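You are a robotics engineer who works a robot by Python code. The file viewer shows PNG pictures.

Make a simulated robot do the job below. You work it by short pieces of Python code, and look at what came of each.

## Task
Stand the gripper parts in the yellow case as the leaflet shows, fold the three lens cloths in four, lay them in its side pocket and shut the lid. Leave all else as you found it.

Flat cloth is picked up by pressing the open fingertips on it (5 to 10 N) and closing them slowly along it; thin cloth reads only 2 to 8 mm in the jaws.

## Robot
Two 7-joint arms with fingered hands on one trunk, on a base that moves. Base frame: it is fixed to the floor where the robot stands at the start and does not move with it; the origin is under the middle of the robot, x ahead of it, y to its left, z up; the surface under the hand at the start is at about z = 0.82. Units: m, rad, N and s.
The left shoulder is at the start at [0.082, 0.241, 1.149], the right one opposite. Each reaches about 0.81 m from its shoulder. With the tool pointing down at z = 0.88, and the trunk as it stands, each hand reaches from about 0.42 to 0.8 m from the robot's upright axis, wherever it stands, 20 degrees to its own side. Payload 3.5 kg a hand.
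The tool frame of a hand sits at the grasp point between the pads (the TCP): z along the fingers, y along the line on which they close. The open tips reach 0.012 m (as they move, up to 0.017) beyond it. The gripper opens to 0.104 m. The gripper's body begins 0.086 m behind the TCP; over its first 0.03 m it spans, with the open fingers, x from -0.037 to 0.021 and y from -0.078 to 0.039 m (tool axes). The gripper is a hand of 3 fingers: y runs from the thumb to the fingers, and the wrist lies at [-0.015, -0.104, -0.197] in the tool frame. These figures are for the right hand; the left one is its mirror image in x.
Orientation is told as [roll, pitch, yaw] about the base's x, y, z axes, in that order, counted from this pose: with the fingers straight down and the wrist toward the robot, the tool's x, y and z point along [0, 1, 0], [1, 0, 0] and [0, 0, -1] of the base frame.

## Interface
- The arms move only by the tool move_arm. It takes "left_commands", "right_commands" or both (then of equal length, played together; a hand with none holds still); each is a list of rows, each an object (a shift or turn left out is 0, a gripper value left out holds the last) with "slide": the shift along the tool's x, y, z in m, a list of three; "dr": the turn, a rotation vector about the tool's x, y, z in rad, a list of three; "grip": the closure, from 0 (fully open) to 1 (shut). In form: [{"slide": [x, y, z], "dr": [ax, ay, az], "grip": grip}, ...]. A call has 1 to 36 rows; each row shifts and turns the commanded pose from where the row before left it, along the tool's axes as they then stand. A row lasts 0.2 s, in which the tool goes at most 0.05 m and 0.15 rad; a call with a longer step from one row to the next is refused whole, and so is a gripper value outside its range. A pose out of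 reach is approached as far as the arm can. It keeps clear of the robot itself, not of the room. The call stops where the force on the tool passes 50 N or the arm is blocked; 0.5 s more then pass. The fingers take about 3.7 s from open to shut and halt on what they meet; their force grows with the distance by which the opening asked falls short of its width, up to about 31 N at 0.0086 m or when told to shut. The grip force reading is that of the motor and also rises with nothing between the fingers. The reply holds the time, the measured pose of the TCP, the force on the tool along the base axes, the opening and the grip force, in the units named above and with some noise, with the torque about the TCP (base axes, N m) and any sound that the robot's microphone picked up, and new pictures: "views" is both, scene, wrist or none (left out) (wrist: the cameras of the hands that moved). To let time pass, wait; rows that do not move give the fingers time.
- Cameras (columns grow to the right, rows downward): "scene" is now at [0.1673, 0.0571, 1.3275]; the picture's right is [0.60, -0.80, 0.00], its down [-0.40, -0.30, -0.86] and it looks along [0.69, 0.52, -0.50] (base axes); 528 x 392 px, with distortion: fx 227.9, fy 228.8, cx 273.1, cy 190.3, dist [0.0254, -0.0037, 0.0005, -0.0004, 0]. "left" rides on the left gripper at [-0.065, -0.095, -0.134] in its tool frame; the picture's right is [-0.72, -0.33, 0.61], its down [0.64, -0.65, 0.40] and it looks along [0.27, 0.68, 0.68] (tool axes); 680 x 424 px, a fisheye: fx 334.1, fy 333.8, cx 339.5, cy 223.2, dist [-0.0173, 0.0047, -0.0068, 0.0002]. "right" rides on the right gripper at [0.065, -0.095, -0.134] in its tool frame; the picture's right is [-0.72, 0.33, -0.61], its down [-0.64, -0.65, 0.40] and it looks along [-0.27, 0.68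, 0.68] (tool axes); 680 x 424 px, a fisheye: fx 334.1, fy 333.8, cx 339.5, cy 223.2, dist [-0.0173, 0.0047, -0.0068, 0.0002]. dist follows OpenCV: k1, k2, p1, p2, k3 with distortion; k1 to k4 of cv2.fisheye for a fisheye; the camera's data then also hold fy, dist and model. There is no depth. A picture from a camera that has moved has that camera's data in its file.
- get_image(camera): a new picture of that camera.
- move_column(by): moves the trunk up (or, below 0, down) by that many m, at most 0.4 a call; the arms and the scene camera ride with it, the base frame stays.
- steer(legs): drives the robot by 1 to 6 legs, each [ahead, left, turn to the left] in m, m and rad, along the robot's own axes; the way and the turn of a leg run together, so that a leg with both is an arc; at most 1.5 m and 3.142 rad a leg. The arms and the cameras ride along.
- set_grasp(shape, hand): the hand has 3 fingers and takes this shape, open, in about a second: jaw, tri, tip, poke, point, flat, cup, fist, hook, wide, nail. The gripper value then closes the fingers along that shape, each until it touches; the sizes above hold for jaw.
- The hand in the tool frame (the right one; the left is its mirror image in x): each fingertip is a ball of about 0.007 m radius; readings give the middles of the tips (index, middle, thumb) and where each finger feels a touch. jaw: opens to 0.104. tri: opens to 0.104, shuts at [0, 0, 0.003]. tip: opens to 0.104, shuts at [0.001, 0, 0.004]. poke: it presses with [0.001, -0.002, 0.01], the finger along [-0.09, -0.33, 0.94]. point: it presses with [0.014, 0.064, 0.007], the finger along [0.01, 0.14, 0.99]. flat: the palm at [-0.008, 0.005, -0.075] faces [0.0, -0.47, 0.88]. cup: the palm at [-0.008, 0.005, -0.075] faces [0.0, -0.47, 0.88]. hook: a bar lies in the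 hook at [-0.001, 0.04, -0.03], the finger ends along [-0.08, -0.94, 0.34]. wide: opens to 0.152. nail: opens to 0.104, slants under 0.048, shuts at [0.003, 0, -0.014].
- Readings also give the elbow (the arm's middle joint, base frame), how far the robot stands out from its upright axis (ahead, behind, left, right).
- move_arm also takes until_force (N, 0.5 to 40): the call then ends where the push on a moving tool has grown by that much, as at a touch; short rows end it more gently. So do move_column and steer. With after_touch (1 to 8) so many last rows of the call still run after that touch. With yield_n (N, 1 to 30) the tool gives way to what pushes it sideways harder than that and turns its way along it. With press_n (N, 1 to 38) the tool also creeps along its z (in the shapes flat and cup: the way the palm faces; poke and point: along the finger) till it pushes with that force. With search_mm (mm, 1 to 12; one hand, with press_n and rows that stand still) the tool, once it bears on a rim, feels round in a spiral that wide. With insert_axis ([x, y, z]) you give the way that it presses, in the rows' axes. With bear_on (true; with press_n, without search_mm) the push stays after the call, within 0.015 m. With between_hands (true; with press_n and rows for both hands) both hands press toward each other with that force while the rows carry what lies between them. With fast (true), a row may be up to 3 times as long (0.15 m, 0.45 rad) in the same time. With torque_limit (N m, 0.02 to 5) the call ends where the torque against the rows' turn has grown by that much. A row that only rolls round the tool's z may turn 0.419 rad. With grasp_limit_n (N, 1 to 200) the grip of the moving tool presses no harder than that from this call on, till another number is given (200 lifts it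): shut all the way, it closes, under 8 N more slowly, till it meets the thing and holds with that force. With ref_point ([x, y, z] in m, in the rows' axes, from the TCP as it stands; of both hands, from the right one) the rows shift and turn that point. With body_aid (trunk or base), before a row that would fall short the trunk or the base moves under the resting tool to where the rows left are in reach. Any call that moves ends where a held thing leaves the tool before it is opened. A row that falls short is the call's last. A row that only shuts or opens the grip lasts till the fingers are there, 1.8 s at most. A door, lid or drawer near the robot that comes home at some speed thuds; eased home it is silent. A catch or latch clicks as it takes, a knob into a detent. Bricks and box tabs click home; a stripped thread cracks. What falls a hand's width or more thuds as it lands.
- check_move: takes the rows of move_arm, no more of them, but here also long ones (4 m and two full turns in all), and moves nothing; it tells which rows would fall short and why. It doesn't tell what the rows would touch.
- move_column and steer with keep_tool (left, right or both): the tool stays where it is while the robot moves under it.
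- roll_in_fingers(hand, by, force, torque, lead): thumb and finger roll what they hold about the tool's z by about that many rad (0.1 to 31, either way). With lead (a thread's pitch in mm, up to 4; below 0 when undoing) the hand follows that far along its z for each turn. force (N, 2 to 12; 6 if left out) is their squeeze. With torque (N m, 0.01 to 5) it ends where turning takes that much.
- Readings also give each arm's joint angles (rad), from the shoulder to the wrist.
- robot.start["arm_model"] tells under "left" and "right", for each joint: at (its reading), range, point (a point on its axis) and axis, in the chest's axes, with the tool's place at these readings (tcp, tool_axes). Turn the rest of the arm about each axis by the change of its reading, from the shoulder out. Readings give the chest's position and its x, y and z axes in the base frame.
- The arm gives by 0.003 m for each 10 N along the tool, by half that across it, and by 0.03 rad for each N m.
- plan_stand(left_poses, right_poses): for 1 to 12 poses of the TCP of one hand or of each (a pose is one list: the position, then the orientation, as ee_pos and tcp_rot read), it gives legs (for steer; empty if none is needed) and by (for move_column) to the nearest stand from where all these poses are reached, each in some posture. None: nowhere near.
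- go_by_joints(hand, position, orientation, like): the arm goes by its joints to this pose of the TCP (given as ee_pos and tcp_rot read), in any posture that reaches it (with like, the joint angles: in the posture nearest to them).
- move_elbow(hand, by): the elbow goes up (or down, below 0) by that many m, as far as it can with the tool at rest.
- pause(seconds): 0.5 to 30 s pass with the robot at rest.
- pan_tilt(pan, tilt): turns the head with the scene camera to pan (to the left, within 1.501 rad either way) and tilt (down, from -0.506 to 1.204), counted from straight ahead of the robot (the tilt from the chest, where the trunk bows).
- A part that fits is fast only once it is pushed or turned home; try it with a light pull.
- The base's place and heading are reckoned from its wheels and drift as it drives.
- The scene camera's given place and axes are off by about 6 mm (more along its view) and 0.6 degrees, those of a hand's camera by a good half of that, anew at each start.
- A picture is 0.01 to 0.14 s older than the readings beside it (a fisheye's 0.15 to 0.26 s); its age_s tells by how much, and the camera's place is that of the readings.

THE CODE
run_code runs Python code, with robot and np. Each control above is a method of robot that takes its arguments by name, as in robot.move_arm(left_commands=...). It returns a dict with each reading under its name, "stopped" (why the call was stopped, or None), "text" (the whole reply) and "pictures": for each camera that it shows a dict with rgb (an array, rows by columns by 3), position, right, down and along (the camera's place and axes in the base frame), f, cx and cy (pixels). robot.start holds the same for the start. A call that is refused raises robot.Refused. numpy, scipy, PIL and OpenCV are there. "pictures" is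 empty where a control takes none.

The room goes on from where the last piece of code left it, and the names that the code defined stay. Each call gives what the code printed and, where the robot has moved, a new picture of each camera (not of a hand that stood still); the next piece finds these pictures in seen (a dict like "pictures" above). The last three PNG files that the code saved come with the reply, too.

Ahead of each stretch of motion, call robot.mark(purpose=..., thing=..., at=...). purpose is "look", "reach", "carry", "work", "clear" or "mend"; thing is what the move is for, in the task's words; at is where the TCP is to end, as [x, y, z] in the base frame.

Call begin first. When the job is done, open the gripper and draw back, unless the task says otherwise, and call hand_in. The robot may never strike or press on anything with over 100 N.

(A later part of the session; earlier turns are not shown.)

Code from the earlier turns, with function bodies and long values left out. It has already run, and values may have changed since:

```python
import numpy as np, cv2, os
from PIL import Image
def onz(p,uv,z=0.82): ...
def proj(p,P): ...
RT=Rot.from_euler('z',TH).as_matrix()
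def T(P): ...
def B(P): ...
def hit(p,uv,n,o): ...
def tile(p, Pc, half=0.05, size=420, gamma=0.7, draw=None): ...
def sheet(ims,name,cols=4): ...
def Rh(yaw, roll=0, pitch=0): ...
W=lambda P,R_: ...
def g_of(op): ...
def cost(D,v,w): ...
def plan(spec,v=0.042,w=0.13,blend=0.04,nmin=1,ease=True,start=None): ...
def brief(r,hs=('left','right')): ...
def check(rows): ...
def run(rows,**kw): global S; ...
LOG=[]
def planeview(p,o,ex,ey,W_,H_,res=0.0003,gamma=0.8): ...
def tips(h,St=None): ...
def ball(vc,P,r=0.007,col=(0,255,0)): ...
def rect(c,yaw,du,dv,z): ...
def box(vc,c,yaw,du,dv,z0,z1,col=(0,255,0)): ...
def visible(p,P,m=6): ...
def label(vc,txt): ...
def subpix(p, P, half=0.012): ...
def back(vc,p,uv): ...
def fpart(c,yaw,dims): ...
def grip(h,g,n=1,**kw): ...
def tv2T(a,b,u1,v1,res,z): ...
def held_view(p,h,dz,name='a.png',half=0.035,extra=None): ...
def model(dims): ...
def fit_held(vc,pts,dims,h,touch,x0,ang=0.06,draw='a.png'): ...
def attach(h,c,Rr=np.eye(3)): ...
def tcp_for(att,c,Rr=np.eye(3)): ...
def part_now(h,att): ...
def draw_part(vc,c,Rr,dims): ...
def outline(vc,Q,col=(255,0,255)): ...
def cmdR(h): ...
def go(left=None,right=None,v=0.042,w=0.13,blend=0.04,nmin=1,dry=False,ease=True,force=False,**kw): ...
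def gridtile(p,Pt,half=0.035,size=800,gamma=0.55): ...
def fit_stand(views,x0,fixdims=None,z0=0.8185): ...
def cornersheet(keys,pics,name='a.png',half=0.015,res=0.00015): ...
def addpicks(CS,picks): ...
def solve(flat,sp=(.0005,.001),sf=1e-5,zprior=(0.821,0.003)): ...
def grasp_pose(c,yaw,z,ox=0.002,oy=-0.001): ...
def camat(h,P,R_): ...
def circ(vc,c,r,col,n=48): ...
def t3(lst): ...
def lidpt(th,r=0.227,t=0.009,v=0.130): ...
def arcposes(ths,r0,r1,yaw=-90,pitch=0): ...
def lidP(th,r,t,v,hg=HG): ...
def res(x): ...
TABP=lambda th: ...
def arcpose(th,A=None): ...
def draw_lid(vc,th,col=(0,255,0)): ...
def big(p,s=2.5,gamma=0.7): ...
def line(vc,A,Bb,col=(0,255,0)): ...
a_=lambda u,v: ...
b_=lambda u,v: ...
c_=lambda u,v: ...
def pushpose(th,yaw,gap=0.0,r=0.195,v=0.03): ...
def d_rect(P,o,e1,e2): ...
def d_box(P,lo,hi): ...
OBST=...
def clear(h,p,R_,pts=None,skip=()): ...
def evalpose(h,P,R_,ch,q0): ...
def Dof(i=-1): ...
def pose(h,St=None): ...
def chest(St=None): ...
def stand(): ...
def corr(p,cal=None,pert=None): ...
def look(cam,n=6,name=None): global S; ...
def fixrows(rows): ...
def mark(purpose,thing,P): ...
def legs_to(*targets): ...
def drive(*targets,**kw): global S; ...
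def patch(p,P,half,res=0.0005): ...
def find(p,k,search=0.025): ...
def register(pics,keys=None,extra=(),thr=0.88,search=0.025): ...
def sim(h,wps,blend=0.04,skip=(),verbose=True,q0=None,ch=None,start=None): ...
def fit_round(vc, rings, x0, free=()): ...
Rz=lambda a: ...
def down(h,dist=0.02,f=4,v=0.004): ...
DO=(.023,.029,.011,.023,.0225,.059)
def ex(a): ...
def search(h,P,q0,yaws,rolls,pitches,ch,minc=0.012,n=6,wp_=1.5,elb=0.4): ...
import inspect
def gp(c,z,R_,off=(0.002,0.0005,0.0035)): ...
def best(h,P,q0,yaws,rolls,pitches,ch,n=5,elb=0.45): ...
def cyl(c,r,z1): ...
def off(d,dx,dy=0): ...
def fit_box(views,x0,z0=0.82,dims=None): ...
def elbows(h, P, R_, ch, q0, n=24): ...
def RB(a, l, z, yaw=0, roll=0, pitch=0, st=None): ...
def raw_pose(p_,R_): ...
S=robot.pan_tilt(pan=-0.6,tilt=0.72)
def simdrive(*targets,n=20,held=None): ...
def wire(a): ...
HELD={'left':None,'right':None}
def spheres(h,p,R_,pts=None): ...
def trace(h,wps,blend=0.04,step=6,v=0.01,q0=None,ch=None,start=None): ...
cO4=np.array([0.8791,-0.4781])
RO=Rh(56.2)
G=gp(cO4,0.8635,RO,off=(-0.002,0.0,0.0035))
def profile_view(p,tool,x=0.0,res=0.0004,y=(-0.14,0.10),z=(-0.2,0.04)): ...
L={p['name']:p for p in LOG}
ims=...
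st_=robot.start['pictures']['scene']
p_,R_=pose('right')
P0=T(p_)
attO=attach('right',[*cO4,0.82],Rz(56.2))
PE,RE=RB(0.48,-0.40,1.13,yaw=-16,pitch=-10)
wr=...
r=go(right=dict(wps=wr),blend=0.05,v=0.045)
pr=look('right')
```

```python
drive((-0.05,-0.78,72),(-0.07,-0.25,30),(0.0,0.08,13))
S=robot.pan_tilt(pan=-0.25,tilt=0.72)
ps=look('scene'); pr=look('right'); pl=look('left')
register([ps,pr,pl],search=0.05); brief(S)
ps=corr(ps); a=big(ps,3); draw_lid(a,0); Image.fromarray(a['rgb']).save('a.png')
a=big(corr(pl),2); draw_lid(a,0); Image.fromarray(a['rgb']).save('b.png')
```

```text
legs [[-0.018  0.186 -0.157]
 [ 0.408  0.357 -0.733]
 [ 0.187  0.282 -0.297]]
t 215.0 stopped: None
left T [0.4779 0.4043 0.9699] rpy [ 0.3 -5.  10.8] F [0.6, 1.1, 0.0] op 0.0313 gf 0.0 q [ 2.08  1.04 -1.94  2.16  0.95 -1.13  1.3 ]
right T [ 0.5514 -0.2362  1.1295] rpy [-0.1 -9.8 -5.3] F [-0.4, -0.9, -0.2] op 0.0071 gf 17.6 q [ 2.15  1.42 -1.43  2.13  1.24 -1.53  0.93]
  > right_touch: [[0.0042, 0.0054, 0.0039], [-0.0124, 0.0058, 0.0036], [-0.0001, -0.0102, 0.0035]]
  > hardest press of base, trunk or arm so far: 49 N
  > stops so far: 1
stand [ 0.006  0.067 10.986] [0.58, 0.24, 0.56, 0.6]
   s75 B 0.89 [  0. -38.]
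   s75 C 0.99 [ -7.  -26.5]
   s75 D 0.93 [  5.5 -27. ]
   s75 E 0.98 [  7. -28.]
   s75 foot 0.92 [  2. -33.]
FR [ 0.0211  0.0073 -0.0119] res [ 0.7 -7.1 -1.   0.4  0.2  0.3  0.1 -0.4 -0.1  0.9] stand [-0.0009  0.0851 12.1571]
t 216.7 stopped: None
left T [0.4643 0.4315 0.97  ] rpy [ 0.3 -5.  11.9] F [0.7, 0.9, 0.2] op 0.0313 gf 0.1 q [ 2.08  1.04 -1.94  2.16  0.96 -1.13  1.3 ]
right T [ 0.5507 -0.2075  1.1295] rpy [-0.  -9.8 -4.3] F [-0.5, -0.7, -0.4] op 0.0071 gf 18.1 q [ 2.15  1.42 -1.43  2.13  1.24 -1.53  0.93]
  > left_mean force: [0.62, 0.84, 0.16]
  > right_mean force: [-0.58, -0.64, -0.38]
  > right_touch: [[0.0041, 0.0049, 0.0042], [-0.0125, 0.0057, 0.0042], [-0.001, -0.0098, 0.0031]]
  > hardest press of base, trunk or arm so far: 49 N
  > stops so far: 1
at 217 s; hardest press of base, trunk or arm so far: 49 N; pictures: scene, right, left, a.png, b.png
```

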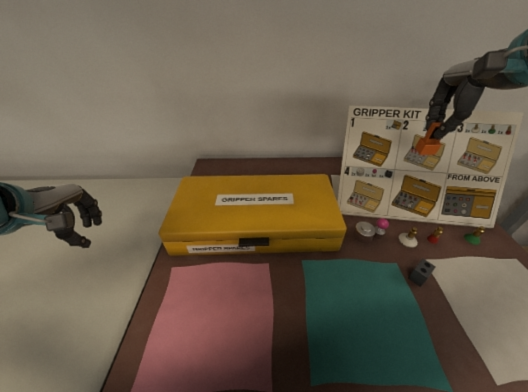

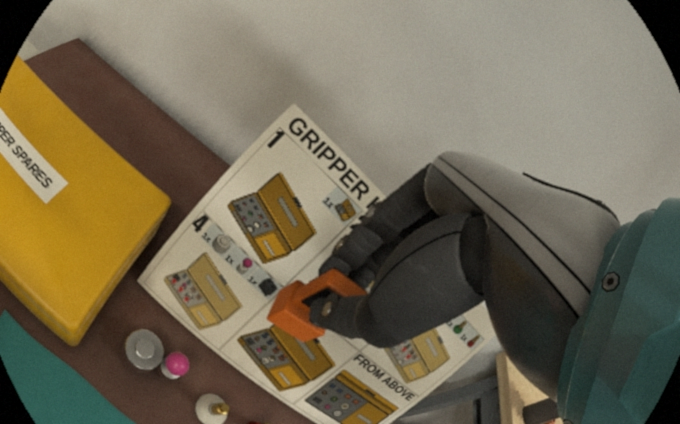

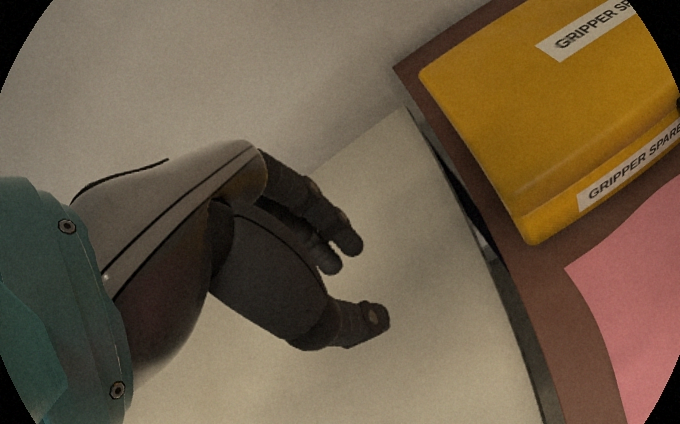

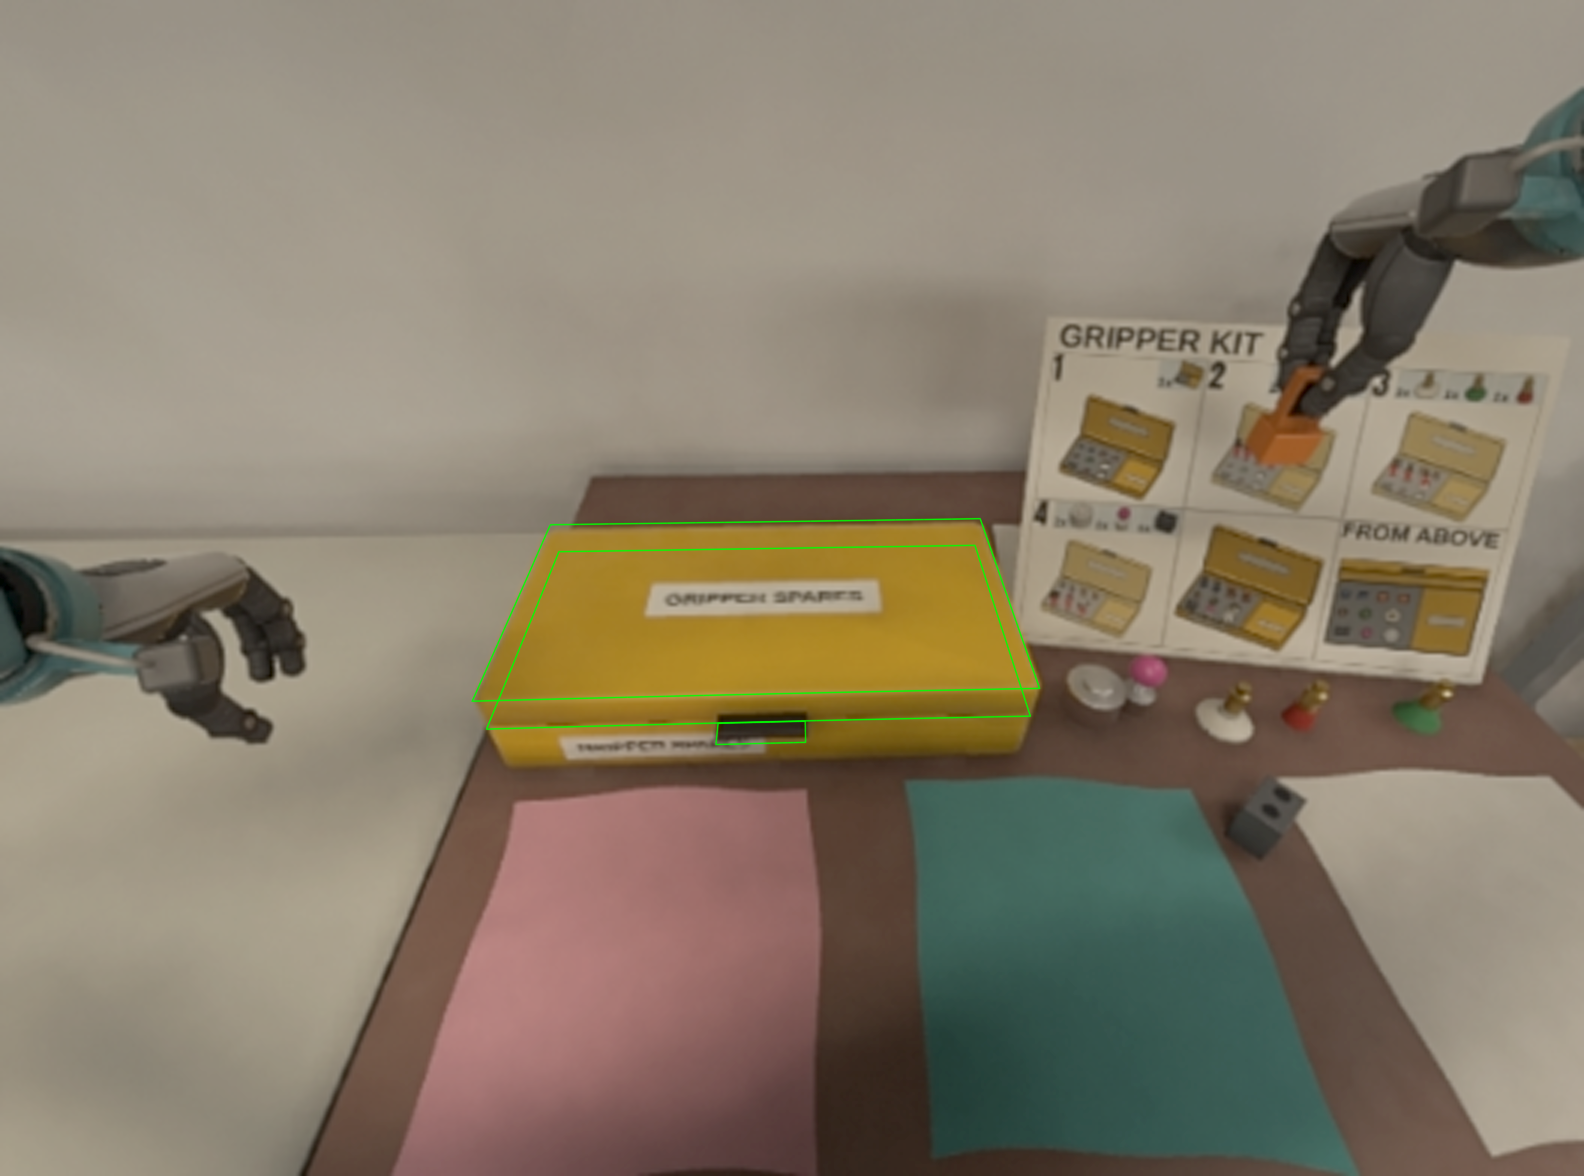

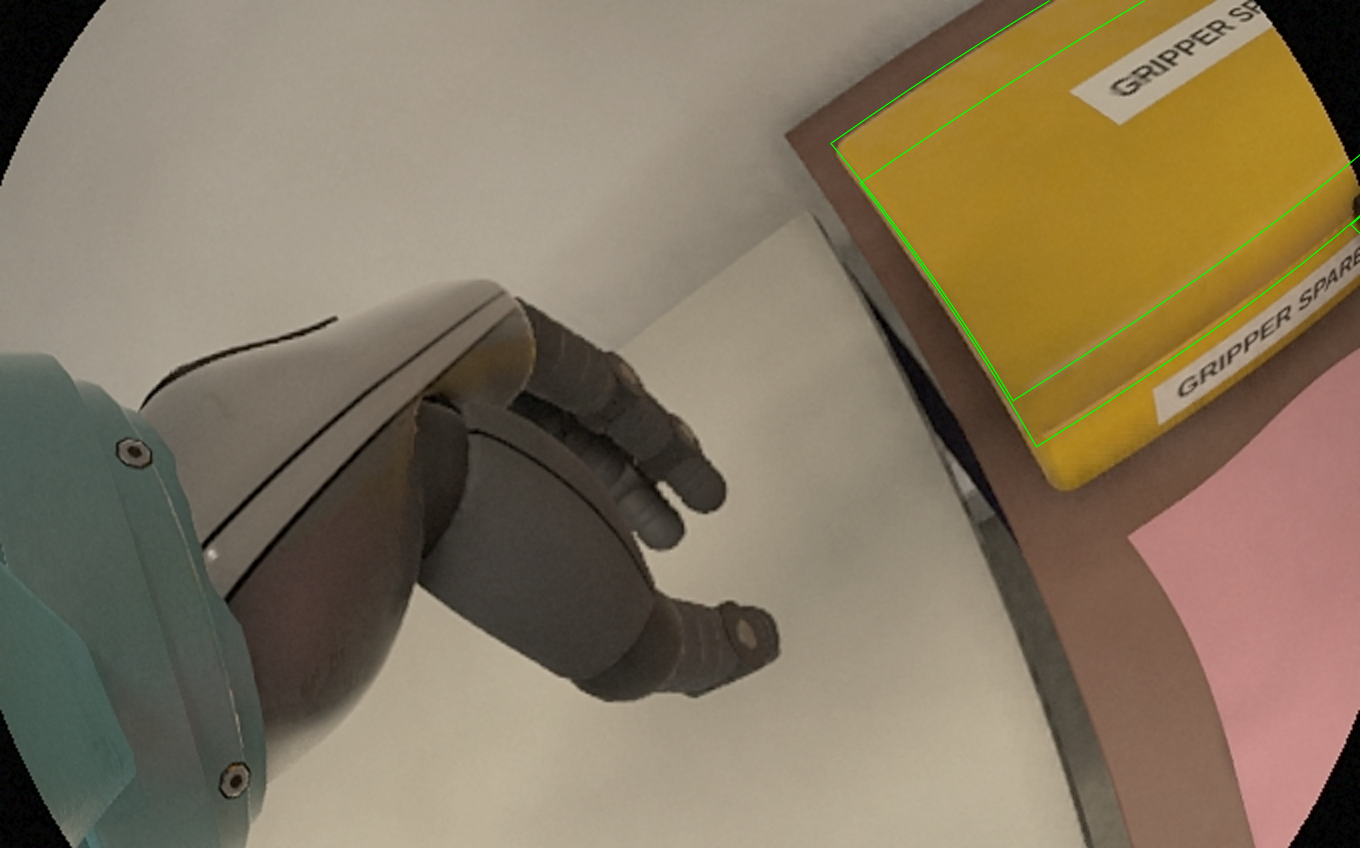

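```python
THB=np.array([0,-0.042,0.003])
def thumb_at(P,R_): return (B(P)-R_@THB,R_)
RLd=Rh(-15,0,-52)
w1=[W([0.44,0.27,0.93],Rh(-5,0,-35)),thumb_at([0.455,0.14,0.858],RLd)]
arc=[thumb_at(lidP(th,0.2265,-0.0065,0.135),RLd) for th in range(-2,100,7)]
print([T(a[0]).round(3).tolist() for a in arc[::4]])
trace('left',w1+arc,blend=0.01,step=5)
go(left=dict(wps=w1+arc),dry=True,blend=0.01)
```

```text
[[0.519, 0.129, 0.892], [0.539, 0.129, 0.999], [0.607, 0.129, 1.085], [0.707, 0.129, 1.129]]
[0.463 0.422 0.968] [ 2.06  1.04 -1.94  2.2   0.89 -1.13  1.34] e0.000 mg0.31 elb [0.14 0.61 1.2 ] (0.109, 'finger', 'case')
[0.456 0.374 0.956] [ 1.96  1.   -1.95  2.35  0.56 -1.16  1.56] e0.000 mg0.16 elb [0.16 0.61 1.18] (0.078, 'finger', 'case')
[0.448 0.326 0.944] [ 1.83  0.91 -1.98  2.45  0.21 -1.26  1.72] e0.000 mg0.06 elb [0.19 0.6  1.16] (0.069, 'finger', 'case')
[0.441 0.279 0.932] [ 1.68  0.77 -2.03  2.47 -0.12 -1.4   1.8 ] e0.000 mg0.04 elb [0.22 0.57 1.12] (0.069, 'finger', 'case')
[0.451 0.232 0.92 ] [ 1.58  0.62 -2.05  2.38 -0.32 -1.46  1.84] e0.000 mg0.13 elb [0.25 0.54 1.09] (0.056, 'finger', 'case')
[0.463 0.185 0.907] [ 1.5   0.47 -2.06  2.24 -0.47 -1.48  1.87] e0.000 mg0.27 elb [0.27 0.5  1.07] (0.041, 'finger', 'case')
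[0.477 0.139 0.894] [ 1.43  0.33 -2.08  2.07 -0.6  -1.46  1.92] e0.000 mg0.44 elb [0.28 0.47 1.05] (0.025, 'finger', 'case')
[0.519 0.129 0.9  ] [ 1.46  0.29 -2.04  1.94 -0.55 -1.35  1.96] e0.000 mg0.53 elb [0.29 0.45 1.06] (0.008, 'finger', 'case')
[0.523 0.129 0.95 ] [ 1.56  0.31 -1.97  2.03 -0.43 -1.35  1.89] e0.000 mg0.48 elb [0.3  0.46 1.09] (0.026, 'thumb', 'case')
[0.538 0.129 0.997] [ 1.66  0.33 -1.89  2.06 -0.3  -1.31  1.84] e0.000 mg0.45 elb [0.3  0.47 1.12] (0.068, 'thumb', 'case')
[0.563 0.129 1.04 ] [ 1.75  0.33 -1.83  2.01 -0.17 -1.23  1.81] e0.000 mg0.50 elb [0.3  0.47 1.15] (0.11, 'thumb', 'case')
[0.597 0.129 1.077] [ 1.83  0.31 -1.78  1.9  -0.06 -1.11  1.78] e0.000 mg0.62 elb [0.3  0.46 1.17] (0.146, 'thumb', 'case')
[0.638 0.129 1.105] [ 1.88  0.27 -1.75  1.72  0.02 -0.97  1.75] e0.000 mg0.67 elb [0.31 0.45 1.19] (0.174, 'thumb', 'case')
[0.684 0.129 1.124] [ 1.9   0.19 -1.74  1.49  0.07 -0.8   1.73] e0.000 mg0.59 elb [0.32 0.43 1.19] (0.193, 'thumb', 'case')
[0.733 0.129 1.132] [ 1.89  0.08 -1.74  1.19  0.1  -0.61  1.7 ] e0.000 mg0.48 elb [0.32 0.4  1.19] (0.201, 'thumb', 'case')
[0.762 0.129 1.132] [ 1.87 -0.02 -1.75  0.95  0.11 -0.48  1.69] e0.000 mg0.39 elb [0.33 0.37 1.18] (0.181, 'finger', 'wall')
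check(20 rows): every row is in reach
at 217 s; hardest press of base, trunk or arm so far: 49 N; pictures: scene
```

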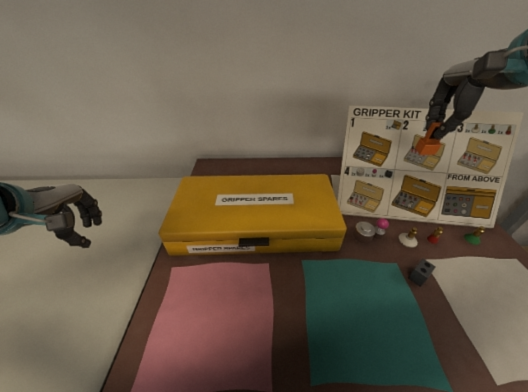

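```python
w1=[W([0.49,0.28,0.95],Rh(-5,0,-25)),thumb_at([0.466,0.16,0.885],Rh(-14,0,-48)),thumb_at([0.470,0.137,0.857],RLd)]
trace('left',w1,blend=0.03,step=6)
mark('reach','lid of the yellow case',T(thumb_at([0.496,0.135,0.857],RLd)[0]))
r=go(left=dict(wps=w1,grip=g_of(0.07)),blend=0.03); print(T(np.array(S['left_elbow'])),S['left_fingertips'])
pl=look('left'); ps=look('scene')
a=tile(pl,B([0.49,0.13,0.87]),0.07,900); b=tile(ps,B([0.49,0.13,0.87]),0.07,900); draw_lid(a,0); draw_lid(b,0); sheet([label(a,'l'),label(b,'s')],'a.png',2)
```

```text
[0.466 0.422 0.969] [ 2.07  1.03 -1.94  2.18  0.91 -1.13  1.33] e0.000 mg0.33 elb [0.15 0.61 1.2 ] (0.109, 'finger', 'case')
[0.476 0.363 0.961] [ 1.98  0.93 -1.93  2.26  0.65 -1.12  1.51] e0.000 mg0.25 elb [0.18 0.6  1.19] (0.071, 'finger', 'case')
[0.486 0.305 0.953] [ 1.88  0.8  -1.93  2.29  0.39 -1.16  1.64] e0.000 mg0.22 elb [0.21 0.58 1.17] (0.06, 'finger', 'case')
[0.49  0.247 0.942] [ 1.74  0.65 -1.94  2.29  0.06 -1.25  1.75] e0.000 mg0.22 elb [0.25 0.55 1.14] (0.05, 'finger', 'case')
[0.491 0.189 0.927] [ 1.58  0.49 -1.98  2.22 -0.27 -1.36  1.83] e0.000 mg0.30 elb [0.27 0.51 1.1 ] (0.038, 'finger', 'case')
[0.492 0.137 0.899] [ 1.44  0.33 -2.04  2.04 -0.56 -1.41  1.91] e0.000 mg0.47 elb [0.28 0.47 1.05] (0.015, 'finger', 'case')
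[0.493 0.131 0.892] [ 1.42  0.31 -2.06  2.   -0.6  -1.41  1.93] e0.000 mg0.51 elb [0.28 0.46 1.04] (0.01, 'finger', 'case')
check(9 rows): every row is in reach
t 219.0 stopped: None
left T [0.4925 0.1302 0.8917] rpy [  0.4 -52.1 -15.4] F [2.5, 3.9, 1.3] op 0.0703 gf 0.2 q [ 1.41  0.3  -2.05  2.   -0.61 -1.41  1.92]
  > right_touch: [[0.0047, 0.0046, 0.0039], [-0.0127, 0.0059, 0.0037], [-0.0014, -0.0101, 0.0032]]
  > left joints allow a turn about the tool's z of: [5.76, -1.92]
  > hardest press of base, trunk or arm so far: 49 N
  > stops so far: 1
[0.2564 0.4628 1.042 ] [[-0.0057, 0.042, 0.0044], [0.011, 0.0422, 0.0041], [-0.0007, -0.0435, 0.0024]]
at 219 s; hardest press of base, trunk or arm so far: 49 N; pictures: scene, left, a.png
```

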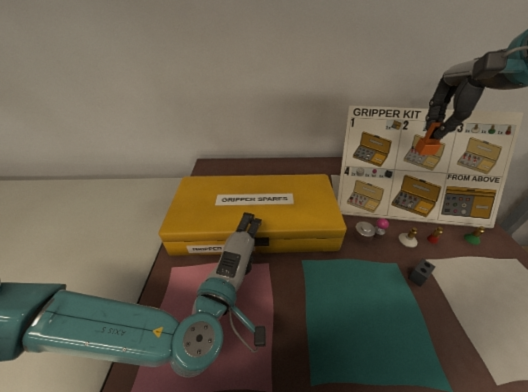

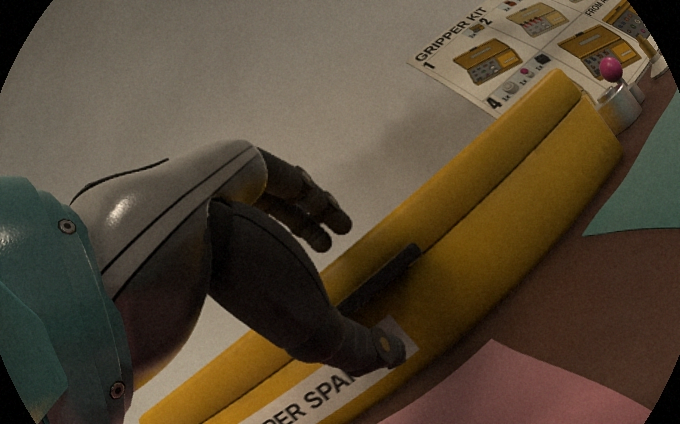

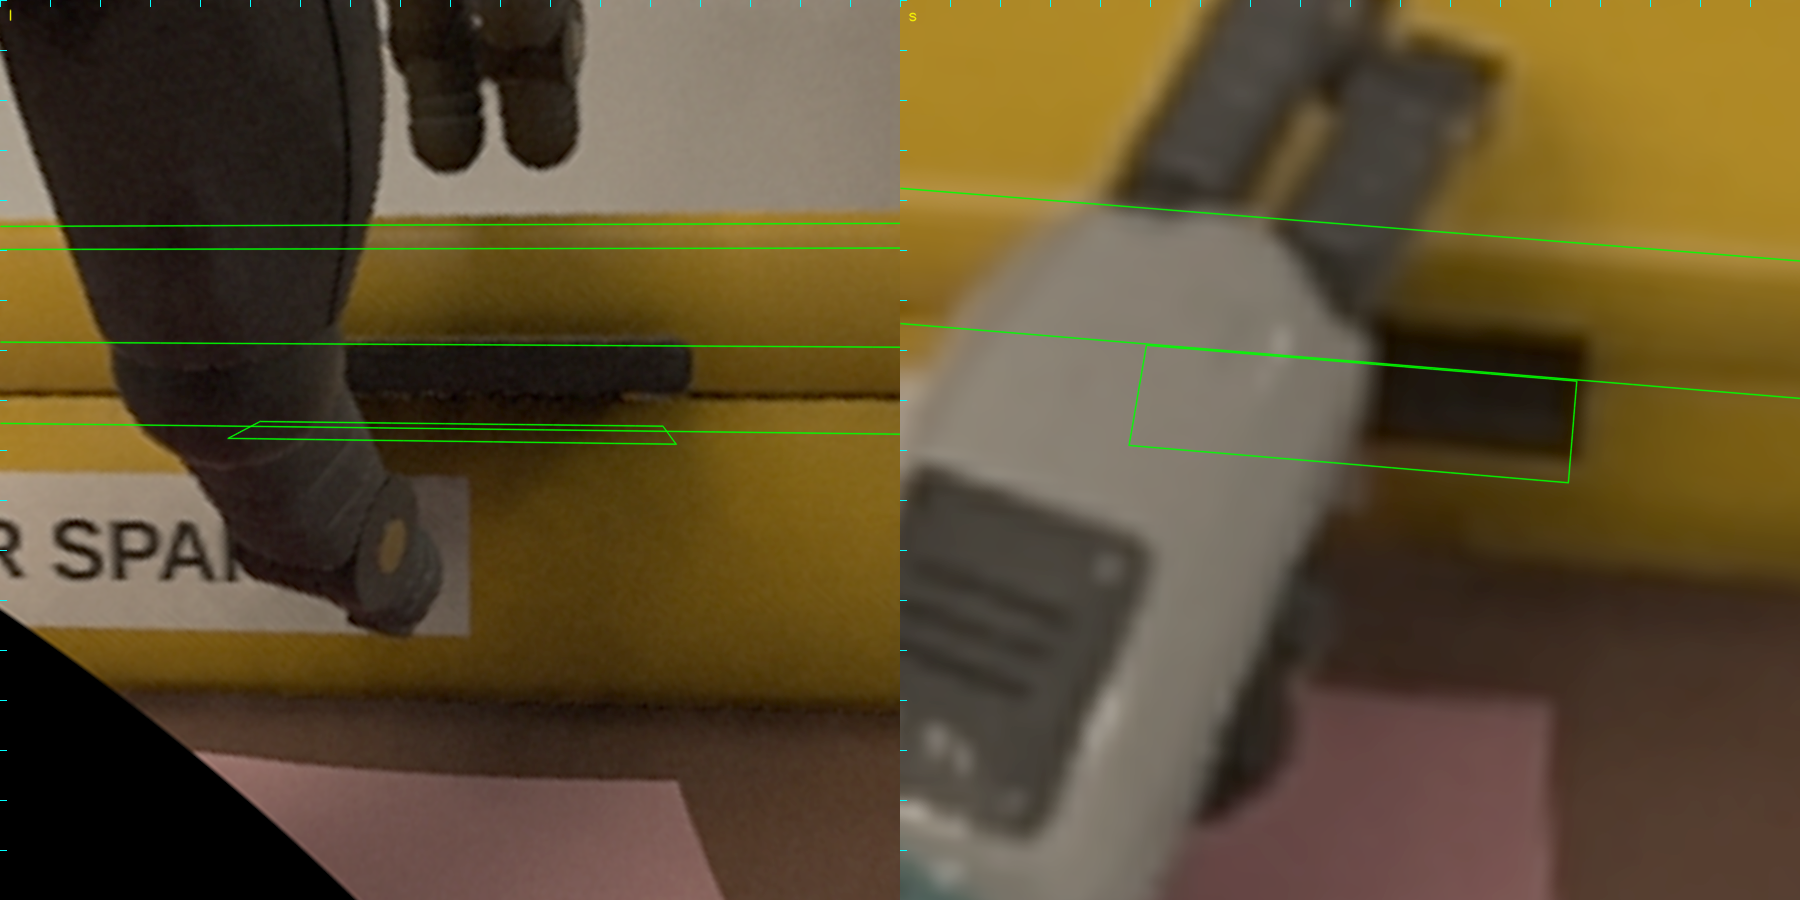

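```python
print(S['left_ft_force'],S['left_mean force'],S.get('left_touch'))
print('front bottom',t3([(a,[692,393]),(b,[683,460])]))
n=RT@[1,0,0]
print('seam',T(hit(a,[800,397],n,B([0.510,0,0]))),'top',T(hit(a,[700,212],n,B([0.513,0,0]))),'foot',T(hit(a,[700,708],n,B([0.510,0,0]))),T(onz(a,[700,708],0.82)),T(onz(a,[678,781],0.821)))
print('tab',T(hit(a,[692,393],n,B([0.489,0,0]))),T(hit(a,[692,346],n,B([0.489,0,0]))), T(onz(b,[683,460],0.879)),T(onz(b,[687,338],0.886)))
print(T(tips('left')) if False else [T(pose('left')[0]+pose('left')[1]@np.array(t)).round(4) for t in S['left_fingertips']])
```

```text
[2.4, 3.7, 1.7] [2.22, 3.74, 1.48] None
front bottom (array([0.4848, 0.0938, 0.8797]), [0.0, 0.0])
seam [0.51   0.0727 0.8765] top [0.513  0.0899 0.9071] foot [0.51   0.0873 0.8211] [0.5129 0.0869 0.82  ] [0.4808 0.0944 0.821 ]
tab [0.489  0.0933 0.8793] [0.489  0.0935 0.8863] [0.4853 0.0938 0.879 ] [0.5033 0.0948 0.886 ]
[array([0.5194, 0.1171, 0.9221]), array([0.5237, 0.1333, 0.9225]), array([0.4685, 0.1364, 0.8559])]
at 219 s; hardest press of base, trunk or arm so far: 49 N; pictures: none, as the robot has not moved
```

```python
HG2=np.array([0.719,0.13,0.8745]); THB=np.array([-0.0005,-0.0435,0.0025])
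tp=lambda th,r=0.2225:thumb_at(lidP(th,r,-0.002,0.132,HG2),RLd)
mark('work','lid of the yellow case',T(tp(100)[0]))
r=go(left=dict(wps=[thumb_at([0.4965,0.133,0.860],RLd),tp(0),tp(4),tp(8)]),blend=0.006,v=0.01,until_force=25)
pl=look('left'); print(S.get('left_touch'),S['left_mean force'],S['left_fingertips'])
a=tile(pl,B([0.5,0.13,0.89]),0.08,900); sheet([label(a,'l')],'a.png',1)
```

```text
check(9 rows): every row is in reach
t 222.8 stopped: None
left T [0.5226 0.1267 0.9396] rpy [ -0.3 -52.2 -14.9] F [0.9, 3.5, -0.4] op 0.0697 gf 0.1 q [ 1.52  0.31 -1.97  2.01 -0.47 -1.34  1.89]
  > left_touch: [-, -, [0.001, -0.0399, -0.0148]]
  > right_touch: [[0.004, 0.0054, 0.0043], [-0.0117, 0.0055, 0.0039], [-0.0008, -0.0099, 0.0028]]
  > left joints allow a turn about the tool's z of: [5.934, -1.92]
  > hardest press of base, trunk or arm so far: 49 N
  > stops so far: 1
[None, None, [-0.0003, -0.0391, -0.015]] [1.32, 3.71, -0.21] [[-0.0057, 0.042, 0.0044], [0.011, 0.0422, 0.0041], [-0.0001, -0.0424, 0.0029]]
at 223 s; hardest press of base, trunk or arm so far: 49 N; pictures: scene, left, a.png
```

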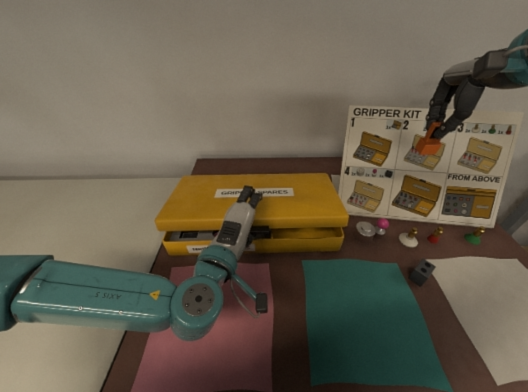

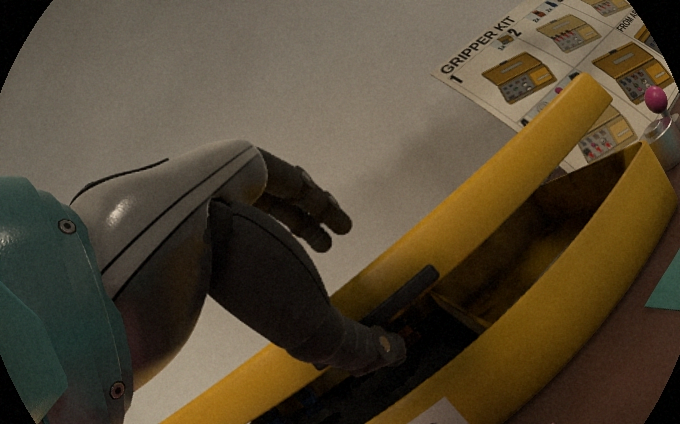

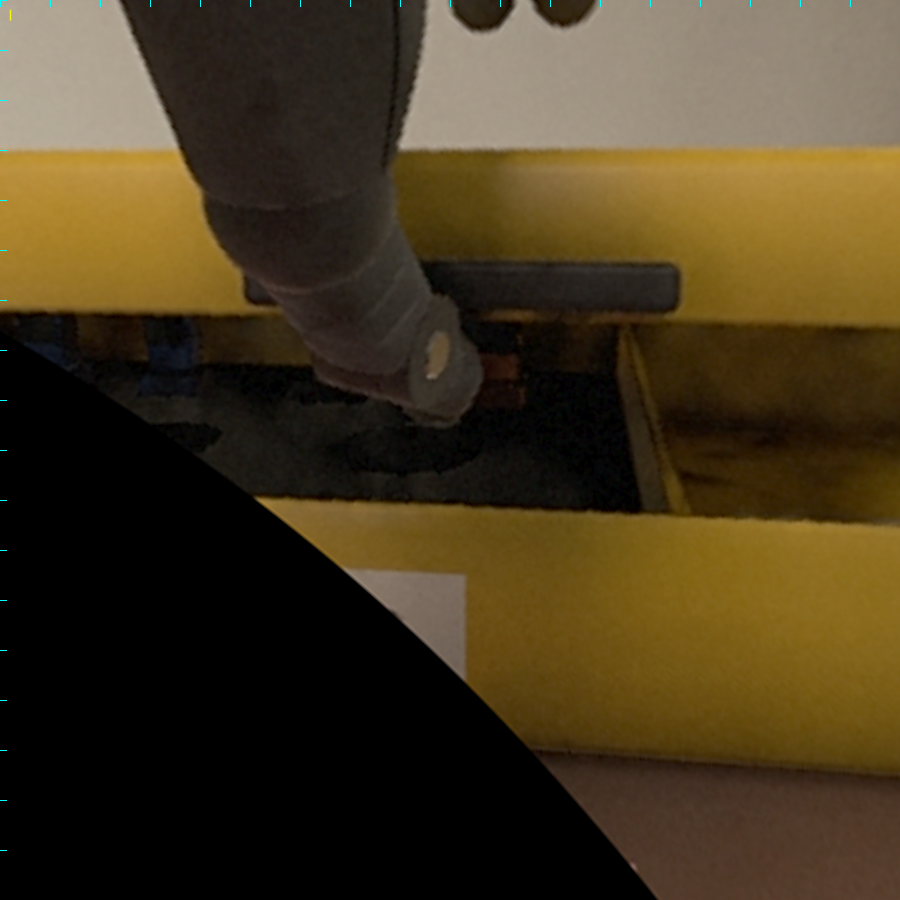

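```python
r=go(left=dict(wps=[tp(th) for th in range(12,97,6)]),blend=0.008,v=0.028)
print(S.get('left_touch'))
if r and not r['stopped']:
    r=go(left=dict(wps=[tp(98),tp(101)]),blend=0.004,v=0.005,ease=False,until_force=4.5)
pl=look('left'); ps=look('scene'); print(S.get('left_touch'),S['left_mean force'])
a=big(pl,2); draw_lid(a,100); Image.fromarray(a['rgb']).save('a.png')
```

```text
check(14 rows): every row is in reach
t 226.6 stopped: None
left T [0.7648 0.1258 1.1319] rpy [ -0.4 -51.6 -14.3] F [2.1, 4.3, 1.4] op 0.0714 gf 0.0 q [ 1.87 -0.04 -1.72  0.92  0.15 -0.48  1.64]
  > right_touch: [[0.004, 0.005, 0.0044], [-0.0118, 0.0063, 0.0038], [-0.0015, -0.0102, 0.0028]]
  > left joints allow a turn about the tool's z of: [0.873, -0.873]
  > hardest press of base, trunk or arm so far: 49 N
  > stops so far: 1
None
check(4 rows): every row is in reach
t 228.2 stopped: stopped in row 4 (left hand): the force on the tool changed by as much as was asked; the commanded pose now lies on the row's line, as far along as the tool got
left T [0.7779 0.1257 1.1306] rpy [  0.5 -51.8 -15.6] F [0.1, 3.1, 2.7] op 0.071 gf 0.1 q [ 1.82 -0.09 -1.66  0.78  0.15 -0.39  1.54]
  > left_touch: [-, -, [0.001, -0.0451, 0.0097]]
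  > right_touch: [[0.004, 0.0058, 0.0036], [-0.0122, 0.0066, 0.0037], [-0.0008, -0.0097, 0.0036]]
  > left joints allow a turn about the tool's z of: [0.524, -0.873]
  > hardest press of base, trunk or arm so far: 49 N
  > stops so far: 1
  > stopped in row 4 (left hand): the force on the tool changed by as much as was asked; the commanded pose now lies on the row's line, as far along as the tool got
[None, None, [0.0001, -0.0446, 0.0099]] [-0.11, 2.98, 2.75]
at 229 s; hardest press of base, trunk or arm so far: 49 N; pictures: scene, left, a.png
```

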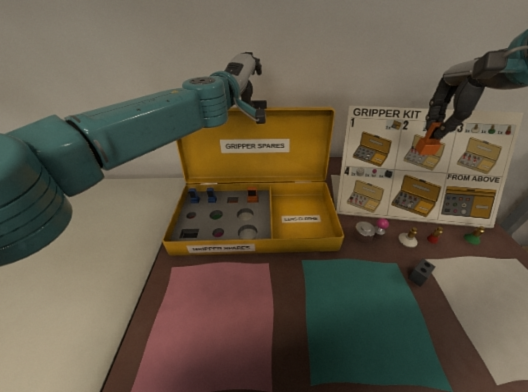

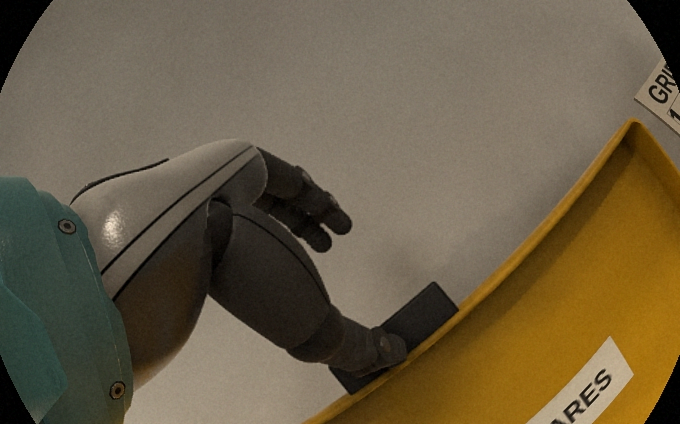

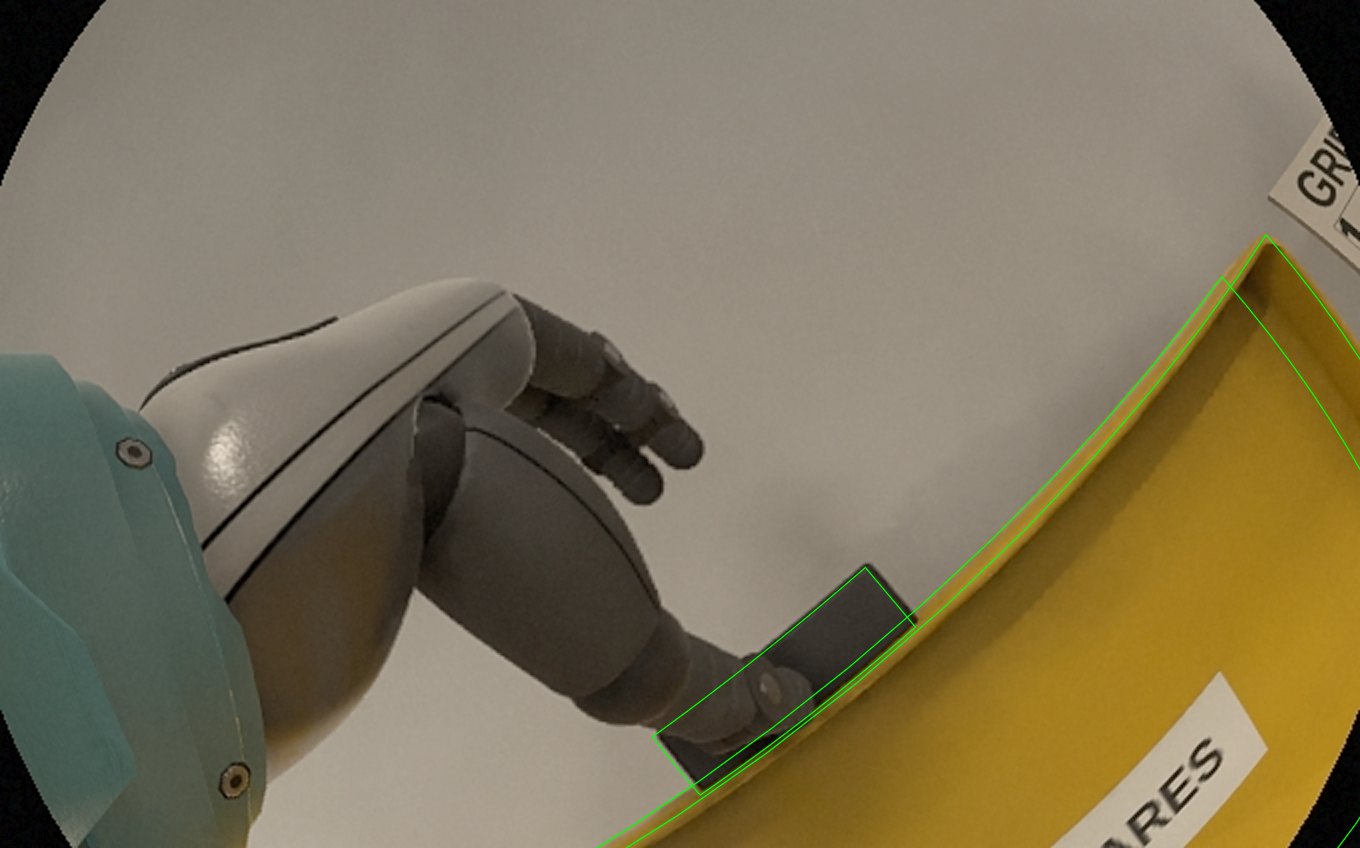

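```python
def d_walls(P):
    w=[d_box(P,[.510,-.085,.82],[.515,.341,.876]),d_box(P,[.717,-.085,.82],[.723,.341,.876]),d_box(P,[.51,-.085,.82],[.723,-.080,.876]),d_box(P,[.51,.336,.82],[.723,.341,.876]),d_box(P,[.51,.085,.82],[.723,.091,.872]),d_box(P,[.51,.088,.82],[.723,.341,.847])]
    return np.min(w,0)
OBST['case']=d_walls
OBST['lid']=lambda P:d_rect(P,lidP(100,0,0,-.085),np.array([0,.427,0]),lidP(100,.237,0,0)-lidP(100,0,0,0))
PK=dict(orange=(0.675,0.1997),white=(0.6156,0.1588),green=(0.6154,0.2396),red=(0.6154,0.308),silver=(0.553,0.150),mag=(0.552,0.2242),black=(0.552,0.296))
def would_see(h,Ptcp,R_,pts):
    p=corr(pl if h=='left' else pr); p0,R0_=p['tool']; M=R_@R0_.T; o=dict(p); o['position']=B(Ptcp)+M@(p['position']-p0)
    for k in('right','down','along'): o[k]=M@p[k]
    return T(o['position']).round(3),proj(o,B(np.array(pts))).round(0).tolist()
for P_,R_ in[((0.56,0.47,0.92),(-35,0,-10)),((0.58,0.47,0.90),(-15,0,-15)),((0.60,0.47,0.90),(0,0,-20)),((0.60,0.46,0.89),(-10,0,-25))]:
    print(P_,R_,would_see('left',P_,Rh(*R_),[[*v,0.847] for v in PK.values()])); print('   ',evalpose('left',P_,Rh(*R_),chest(),np.array(S['left_joint angles'])))
```

```text
(0.56, 0.47, 0.92) (-35, 0, -10) (array([0.428, 0.488, 1.035]), [[433.0, 79.0], [481.0, 51.0], [464.0, 93.0], [444.0, 141.0], [529.0, 37.0], [521.0, 76.0], [507.0, 127.0]])
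    (array([ 2.1846,  0.7136, -2.5636,  1.3698, -0.0623,  0.4345,  1.8679]), np.float64(4.8282249615679786e-05), np.float64(0.0020083046577359376), (0.125, 'finger', 'case'))
(0.58, 0.47, 0.9) (-15, 0, -15) (array([0.441, 0.445, 1.004]), [[523.0, 50.0], [582.0, 29.0], [554.0, 74.0], [517.0, 126.0], [637.0, 27.0], [621.0, 69.0], [592.0, 128.0]])
    (array([ 2.136 ,  0.7419, -2.5167,  1.5365,  1.0506, -0.0559,  0.9363]), np.float64(0.00017785966021637887), np.float64(0.048917695374075976), (0.123, 'finger', 'case'))
(0.6, 0.47, 0.9) (0, 0, -20) (array([0.463, 0.409, 0.993]), [[608.0, 52.0], [674.0, 41.0], [638.0, 89.0], [589.0, 146.0], [731.0, 54.0], [713.0, 103.0], [671.0, 172.0]])
    (array([ 1.8077,  0.8639, -2.    ,  1.6121,  0.5394, -0.5002,  1.3056]), np.float64(4.041272810440265e-16), np.float64(0.5656581110914174), (0.118, 'thumb', 'case'))
(0.6, 0.46, 0.89) (-10, 0, -25) (array([0.447, 0.425, 0.97 ]), [[564.0, 62.0], [626.0, 38.0], [594.0, 85.0], [551.0, 142.0], [682.0, 32.0], [667.0, 77.0], [633.0, 143.0]])
    (array([ 1.7416,  0.8958, -1.9905,  1.5727,  0.3118, -0.2701,  1.3856]), np.float64(2.5438405243138006e-16), np.float64(0.5751743387814765), (0.113, 'finger', 'case'))
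at 229 s; hardest press of base, trunk or arm so far: 49 N; pictures: none, as the robot has not moved
```

```python
PLp,RLp=(0.56,0.47,0.92),Rh(-20,0,-24)
print(would_see('left',PLp,RLp,[[*v,0.847] for v in PK.values()]))
wl=[W([0.72,0.16,1.13],RLd),W([0.60,0.36,1.04],Rh(-18,0,-38)),W(PLp,RLp)]
trace('left',wl,blend=0.06,step=7)
GO=tcp_for(attO,[0.672,0.1997,0.868],np.eye(3)); print(T(GO[0]))
wr=[W([0.58,-0.05,1.06],Rh(-2,0,-6)),W([0.635,0.17,0.96],GO[1]),(GO[0]+[0,0,0.025]-RT@[0.006,0,0],GO[1]),GO]
trace('right',wr,blend=0.04,step=7)
go(left=dict(wps=wl,grip=g_of(0.05)),right=dict(wps=wr),blend=0.04,dry=True)
```

```text
(array([0.405, 0.462, 1.003]), [[517.0, 93.0], [569.0, 68.0], [542.0, 111.0], [510.0, 159.0], [617.0, 57.0], [600.0, 98.0], [573.0, 152.0]])
[0.769 0.131 1.13 ] [ 1.82 -0.04 -1.65  0.88  0.13 -0.44  1.55] e0.000 mg0.37 elb [0.33 0.36 1.17] (0.019, 'thumb', 'lid')
[0.715 0.171 1.124] [ 1.82  0.24 -1.64  1.36  0.1  -0.63  1.57] e0.000 mg0.65 elb [0.31 0.44 1.17] (0.056, 'finger', 'lid')
[0.681 0.225 1.101] [ 1.84  0.46 -1.68  1.58  0.15 -0.62  1.55] e0.000 mg0.86 elb [0.28 0.5  1.17] (0.073, 'finger', 'lid')
[0.648 0.28  1.076] [ 1.86  0.65 -1.74  1.73  0.21 -0.56  1.51] e0.000 mg0.79 elb [0.25 0.55 1.17] (0.099, 'finger', 'lid')
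[0.616 0.335 1.05 ] [ 1.89  0.83 -1.82  1.82  0.27 -0.45  1.45] e0.000 mg0.69 elb [0.21 0.58 1.18] (0.124, 'finger', 'lid')
[0.591 0.386 1.011] [ 1.94  0.94 -1.96  1.82  0.35 -0.31  1.37] e0.000 mg0.61 elb [0.17 0.6  1.18] (0.134, 'thumb', 'case')
[0.574 0.431 0.962] [ 2.    0.98 -2.14  1.75  0.42 -0.16  1.3 ] e0.000 mg0.43 elb [0.16 0.61 1.18] (0.124, 'thumb', 'case')
[0.56 0.47 0.92] [ 2.04  0.97 -2.31  1.65  0.47 -0.02  1.26] e0.000 mg0.25 elb [0.16 0.61 1.19] (0.132, 'finger', 'case')
[0.6723 0.2018 0.9157]
[ 0.552 -0.198  1.126] [ 2.15  1.4  -1.44  2.13  1.23 -1.53  0.96] e0.000 mg0.38 elb [ 0.26 -0.41  1.19] (0.165, 'held', 'leaflet')
[ 0.564 -0.136  1.098] [ 2.09  1.23 -1.49  2.15  1.16 -1.53  1.14] e0.000 mg0.37 elb [ 0.3  -0.38  1.2 ] (0.15, 'held', 'leaflet')
[ 0.576 -0.074  1.071] [ 2.02  1.04 -1.53  2.1   1.1  -1.53  1.29] e0.000 mg0.41 elb [ 0.35 -0.34  1.2 ] (0.136, 'held', 'leaflet')
[ 0.589 -0.012  1.043] [ 1.96  0.84 -1.57  1.99  1.05 -1.53  1.38] e0.000 mg0.48 elb [ 0.39 -0.29  1.2 ] (0.126, 'held', 'lid')
[0.605 0.049 1.015] [ 1.91  0.64 -1.6   1.82  1.02 -1.5   1.43] e0.000 mg0.51 elb [ 0.41 -0.23  1.19] (0.095, 'held', 'case')
[0.62  0.111 0.987] [ 1.85  0.43 -1.62  1.6   1.   -1.45  1.43] e0.000 mg0.55 elb [ 0.43 -0.17  1.18] (0.064, 'held', 'case')
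[0.639 0.171 0.959] [ 1.79  0.21 -1.63  1.3   1.   -1.38  1.37] e0.000 mg0.61 elb [ 0.43 -0.1   1.16] (0.059, 'held', 'case')
[0.672 0.202 0.916] [ 1.71  0.03 -1.65  0.93  0.98 -1.23  1.25] e0.000 mg0.43 elb [ 0.42 -0.05  1.14] (0.016, 'held', 'case')
check(13 rows): every row is in reach
at 229 s; hardest press of base, trunk or arm so far: 49 N; pictures: scene
```

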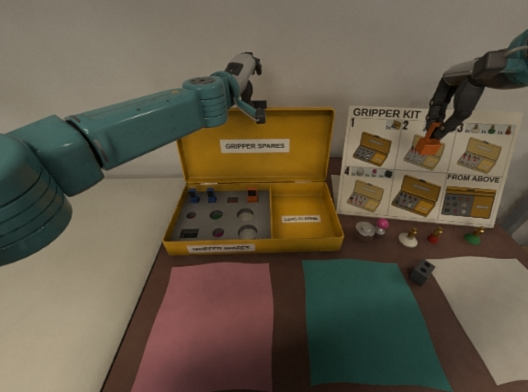

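```python
PLp,RLp=(0.56,0.47,0.935),Rh(-18,0,-15)
print(would_see('left',PLp,RLp,[[*v,0.847] for v in PK.values()]))
wl=[W([0.72,0.16,1.13],RLd),W([0.60,0.36,1.04],Rh(-18,0,-33)),W(PLp,RLp)]
sim('left',wl,blend=0.06)
mark('carry','orange gripper finger',[0.675,0.2,0.879])
r=go(left=dict(wps=wl,grip=g_of(0.05)),right=dict(wps=wr),blend=0.04)
pr=look('right'); pl=look('left')
a=tile(pr,B([0.674,0.2,0.868]),0.05,900,0.6); b=tile(pl,B([0.674,0.2,0.868]),0.06,900,0.6); sheet([label(a,'r'),label(b,'l')],'a.png',2)
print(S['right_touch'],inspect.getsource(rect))
```

```text
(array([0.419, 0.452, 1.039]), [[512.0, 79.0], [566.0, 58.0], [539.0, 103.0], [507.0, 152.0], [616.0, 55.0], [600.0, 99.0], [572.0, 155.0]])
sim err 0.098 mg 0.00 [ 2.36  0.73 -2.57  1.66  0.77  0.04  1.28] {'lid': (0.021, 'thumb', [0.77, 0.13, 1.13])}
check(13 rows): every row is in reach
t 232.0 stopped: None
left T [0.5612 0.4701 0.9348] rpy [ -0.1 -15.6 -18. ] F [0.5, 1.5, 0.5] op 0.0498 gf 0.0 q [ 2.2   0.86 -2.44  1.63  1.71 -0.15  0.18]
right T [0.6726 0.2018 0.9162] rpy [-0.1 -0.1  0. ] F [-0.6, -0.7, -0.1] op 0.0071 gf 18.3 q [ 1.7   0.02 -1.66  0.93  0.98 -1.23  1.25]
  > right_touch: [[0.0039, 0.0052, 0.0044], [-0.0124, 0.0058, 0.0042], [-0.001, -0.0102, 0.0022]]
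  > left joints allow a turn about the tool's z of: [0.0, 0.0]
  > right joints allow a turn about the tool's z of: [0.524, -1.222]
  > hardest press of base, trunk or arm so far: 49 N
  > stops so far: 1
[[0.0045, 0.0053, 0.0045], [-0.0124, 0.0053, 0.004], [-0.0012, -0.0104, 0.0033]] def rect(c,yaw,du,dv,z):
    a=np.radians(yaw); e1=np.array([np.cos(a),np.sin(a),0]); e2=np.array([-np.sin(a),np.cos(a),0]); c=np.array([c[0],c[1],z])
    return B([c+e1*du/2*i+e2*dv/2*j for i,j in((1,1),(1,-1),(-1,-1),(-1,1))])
at 233 s; hardest press of base, trunk or arm so far: 49 N; pictures: scene, right, left, a.png
```

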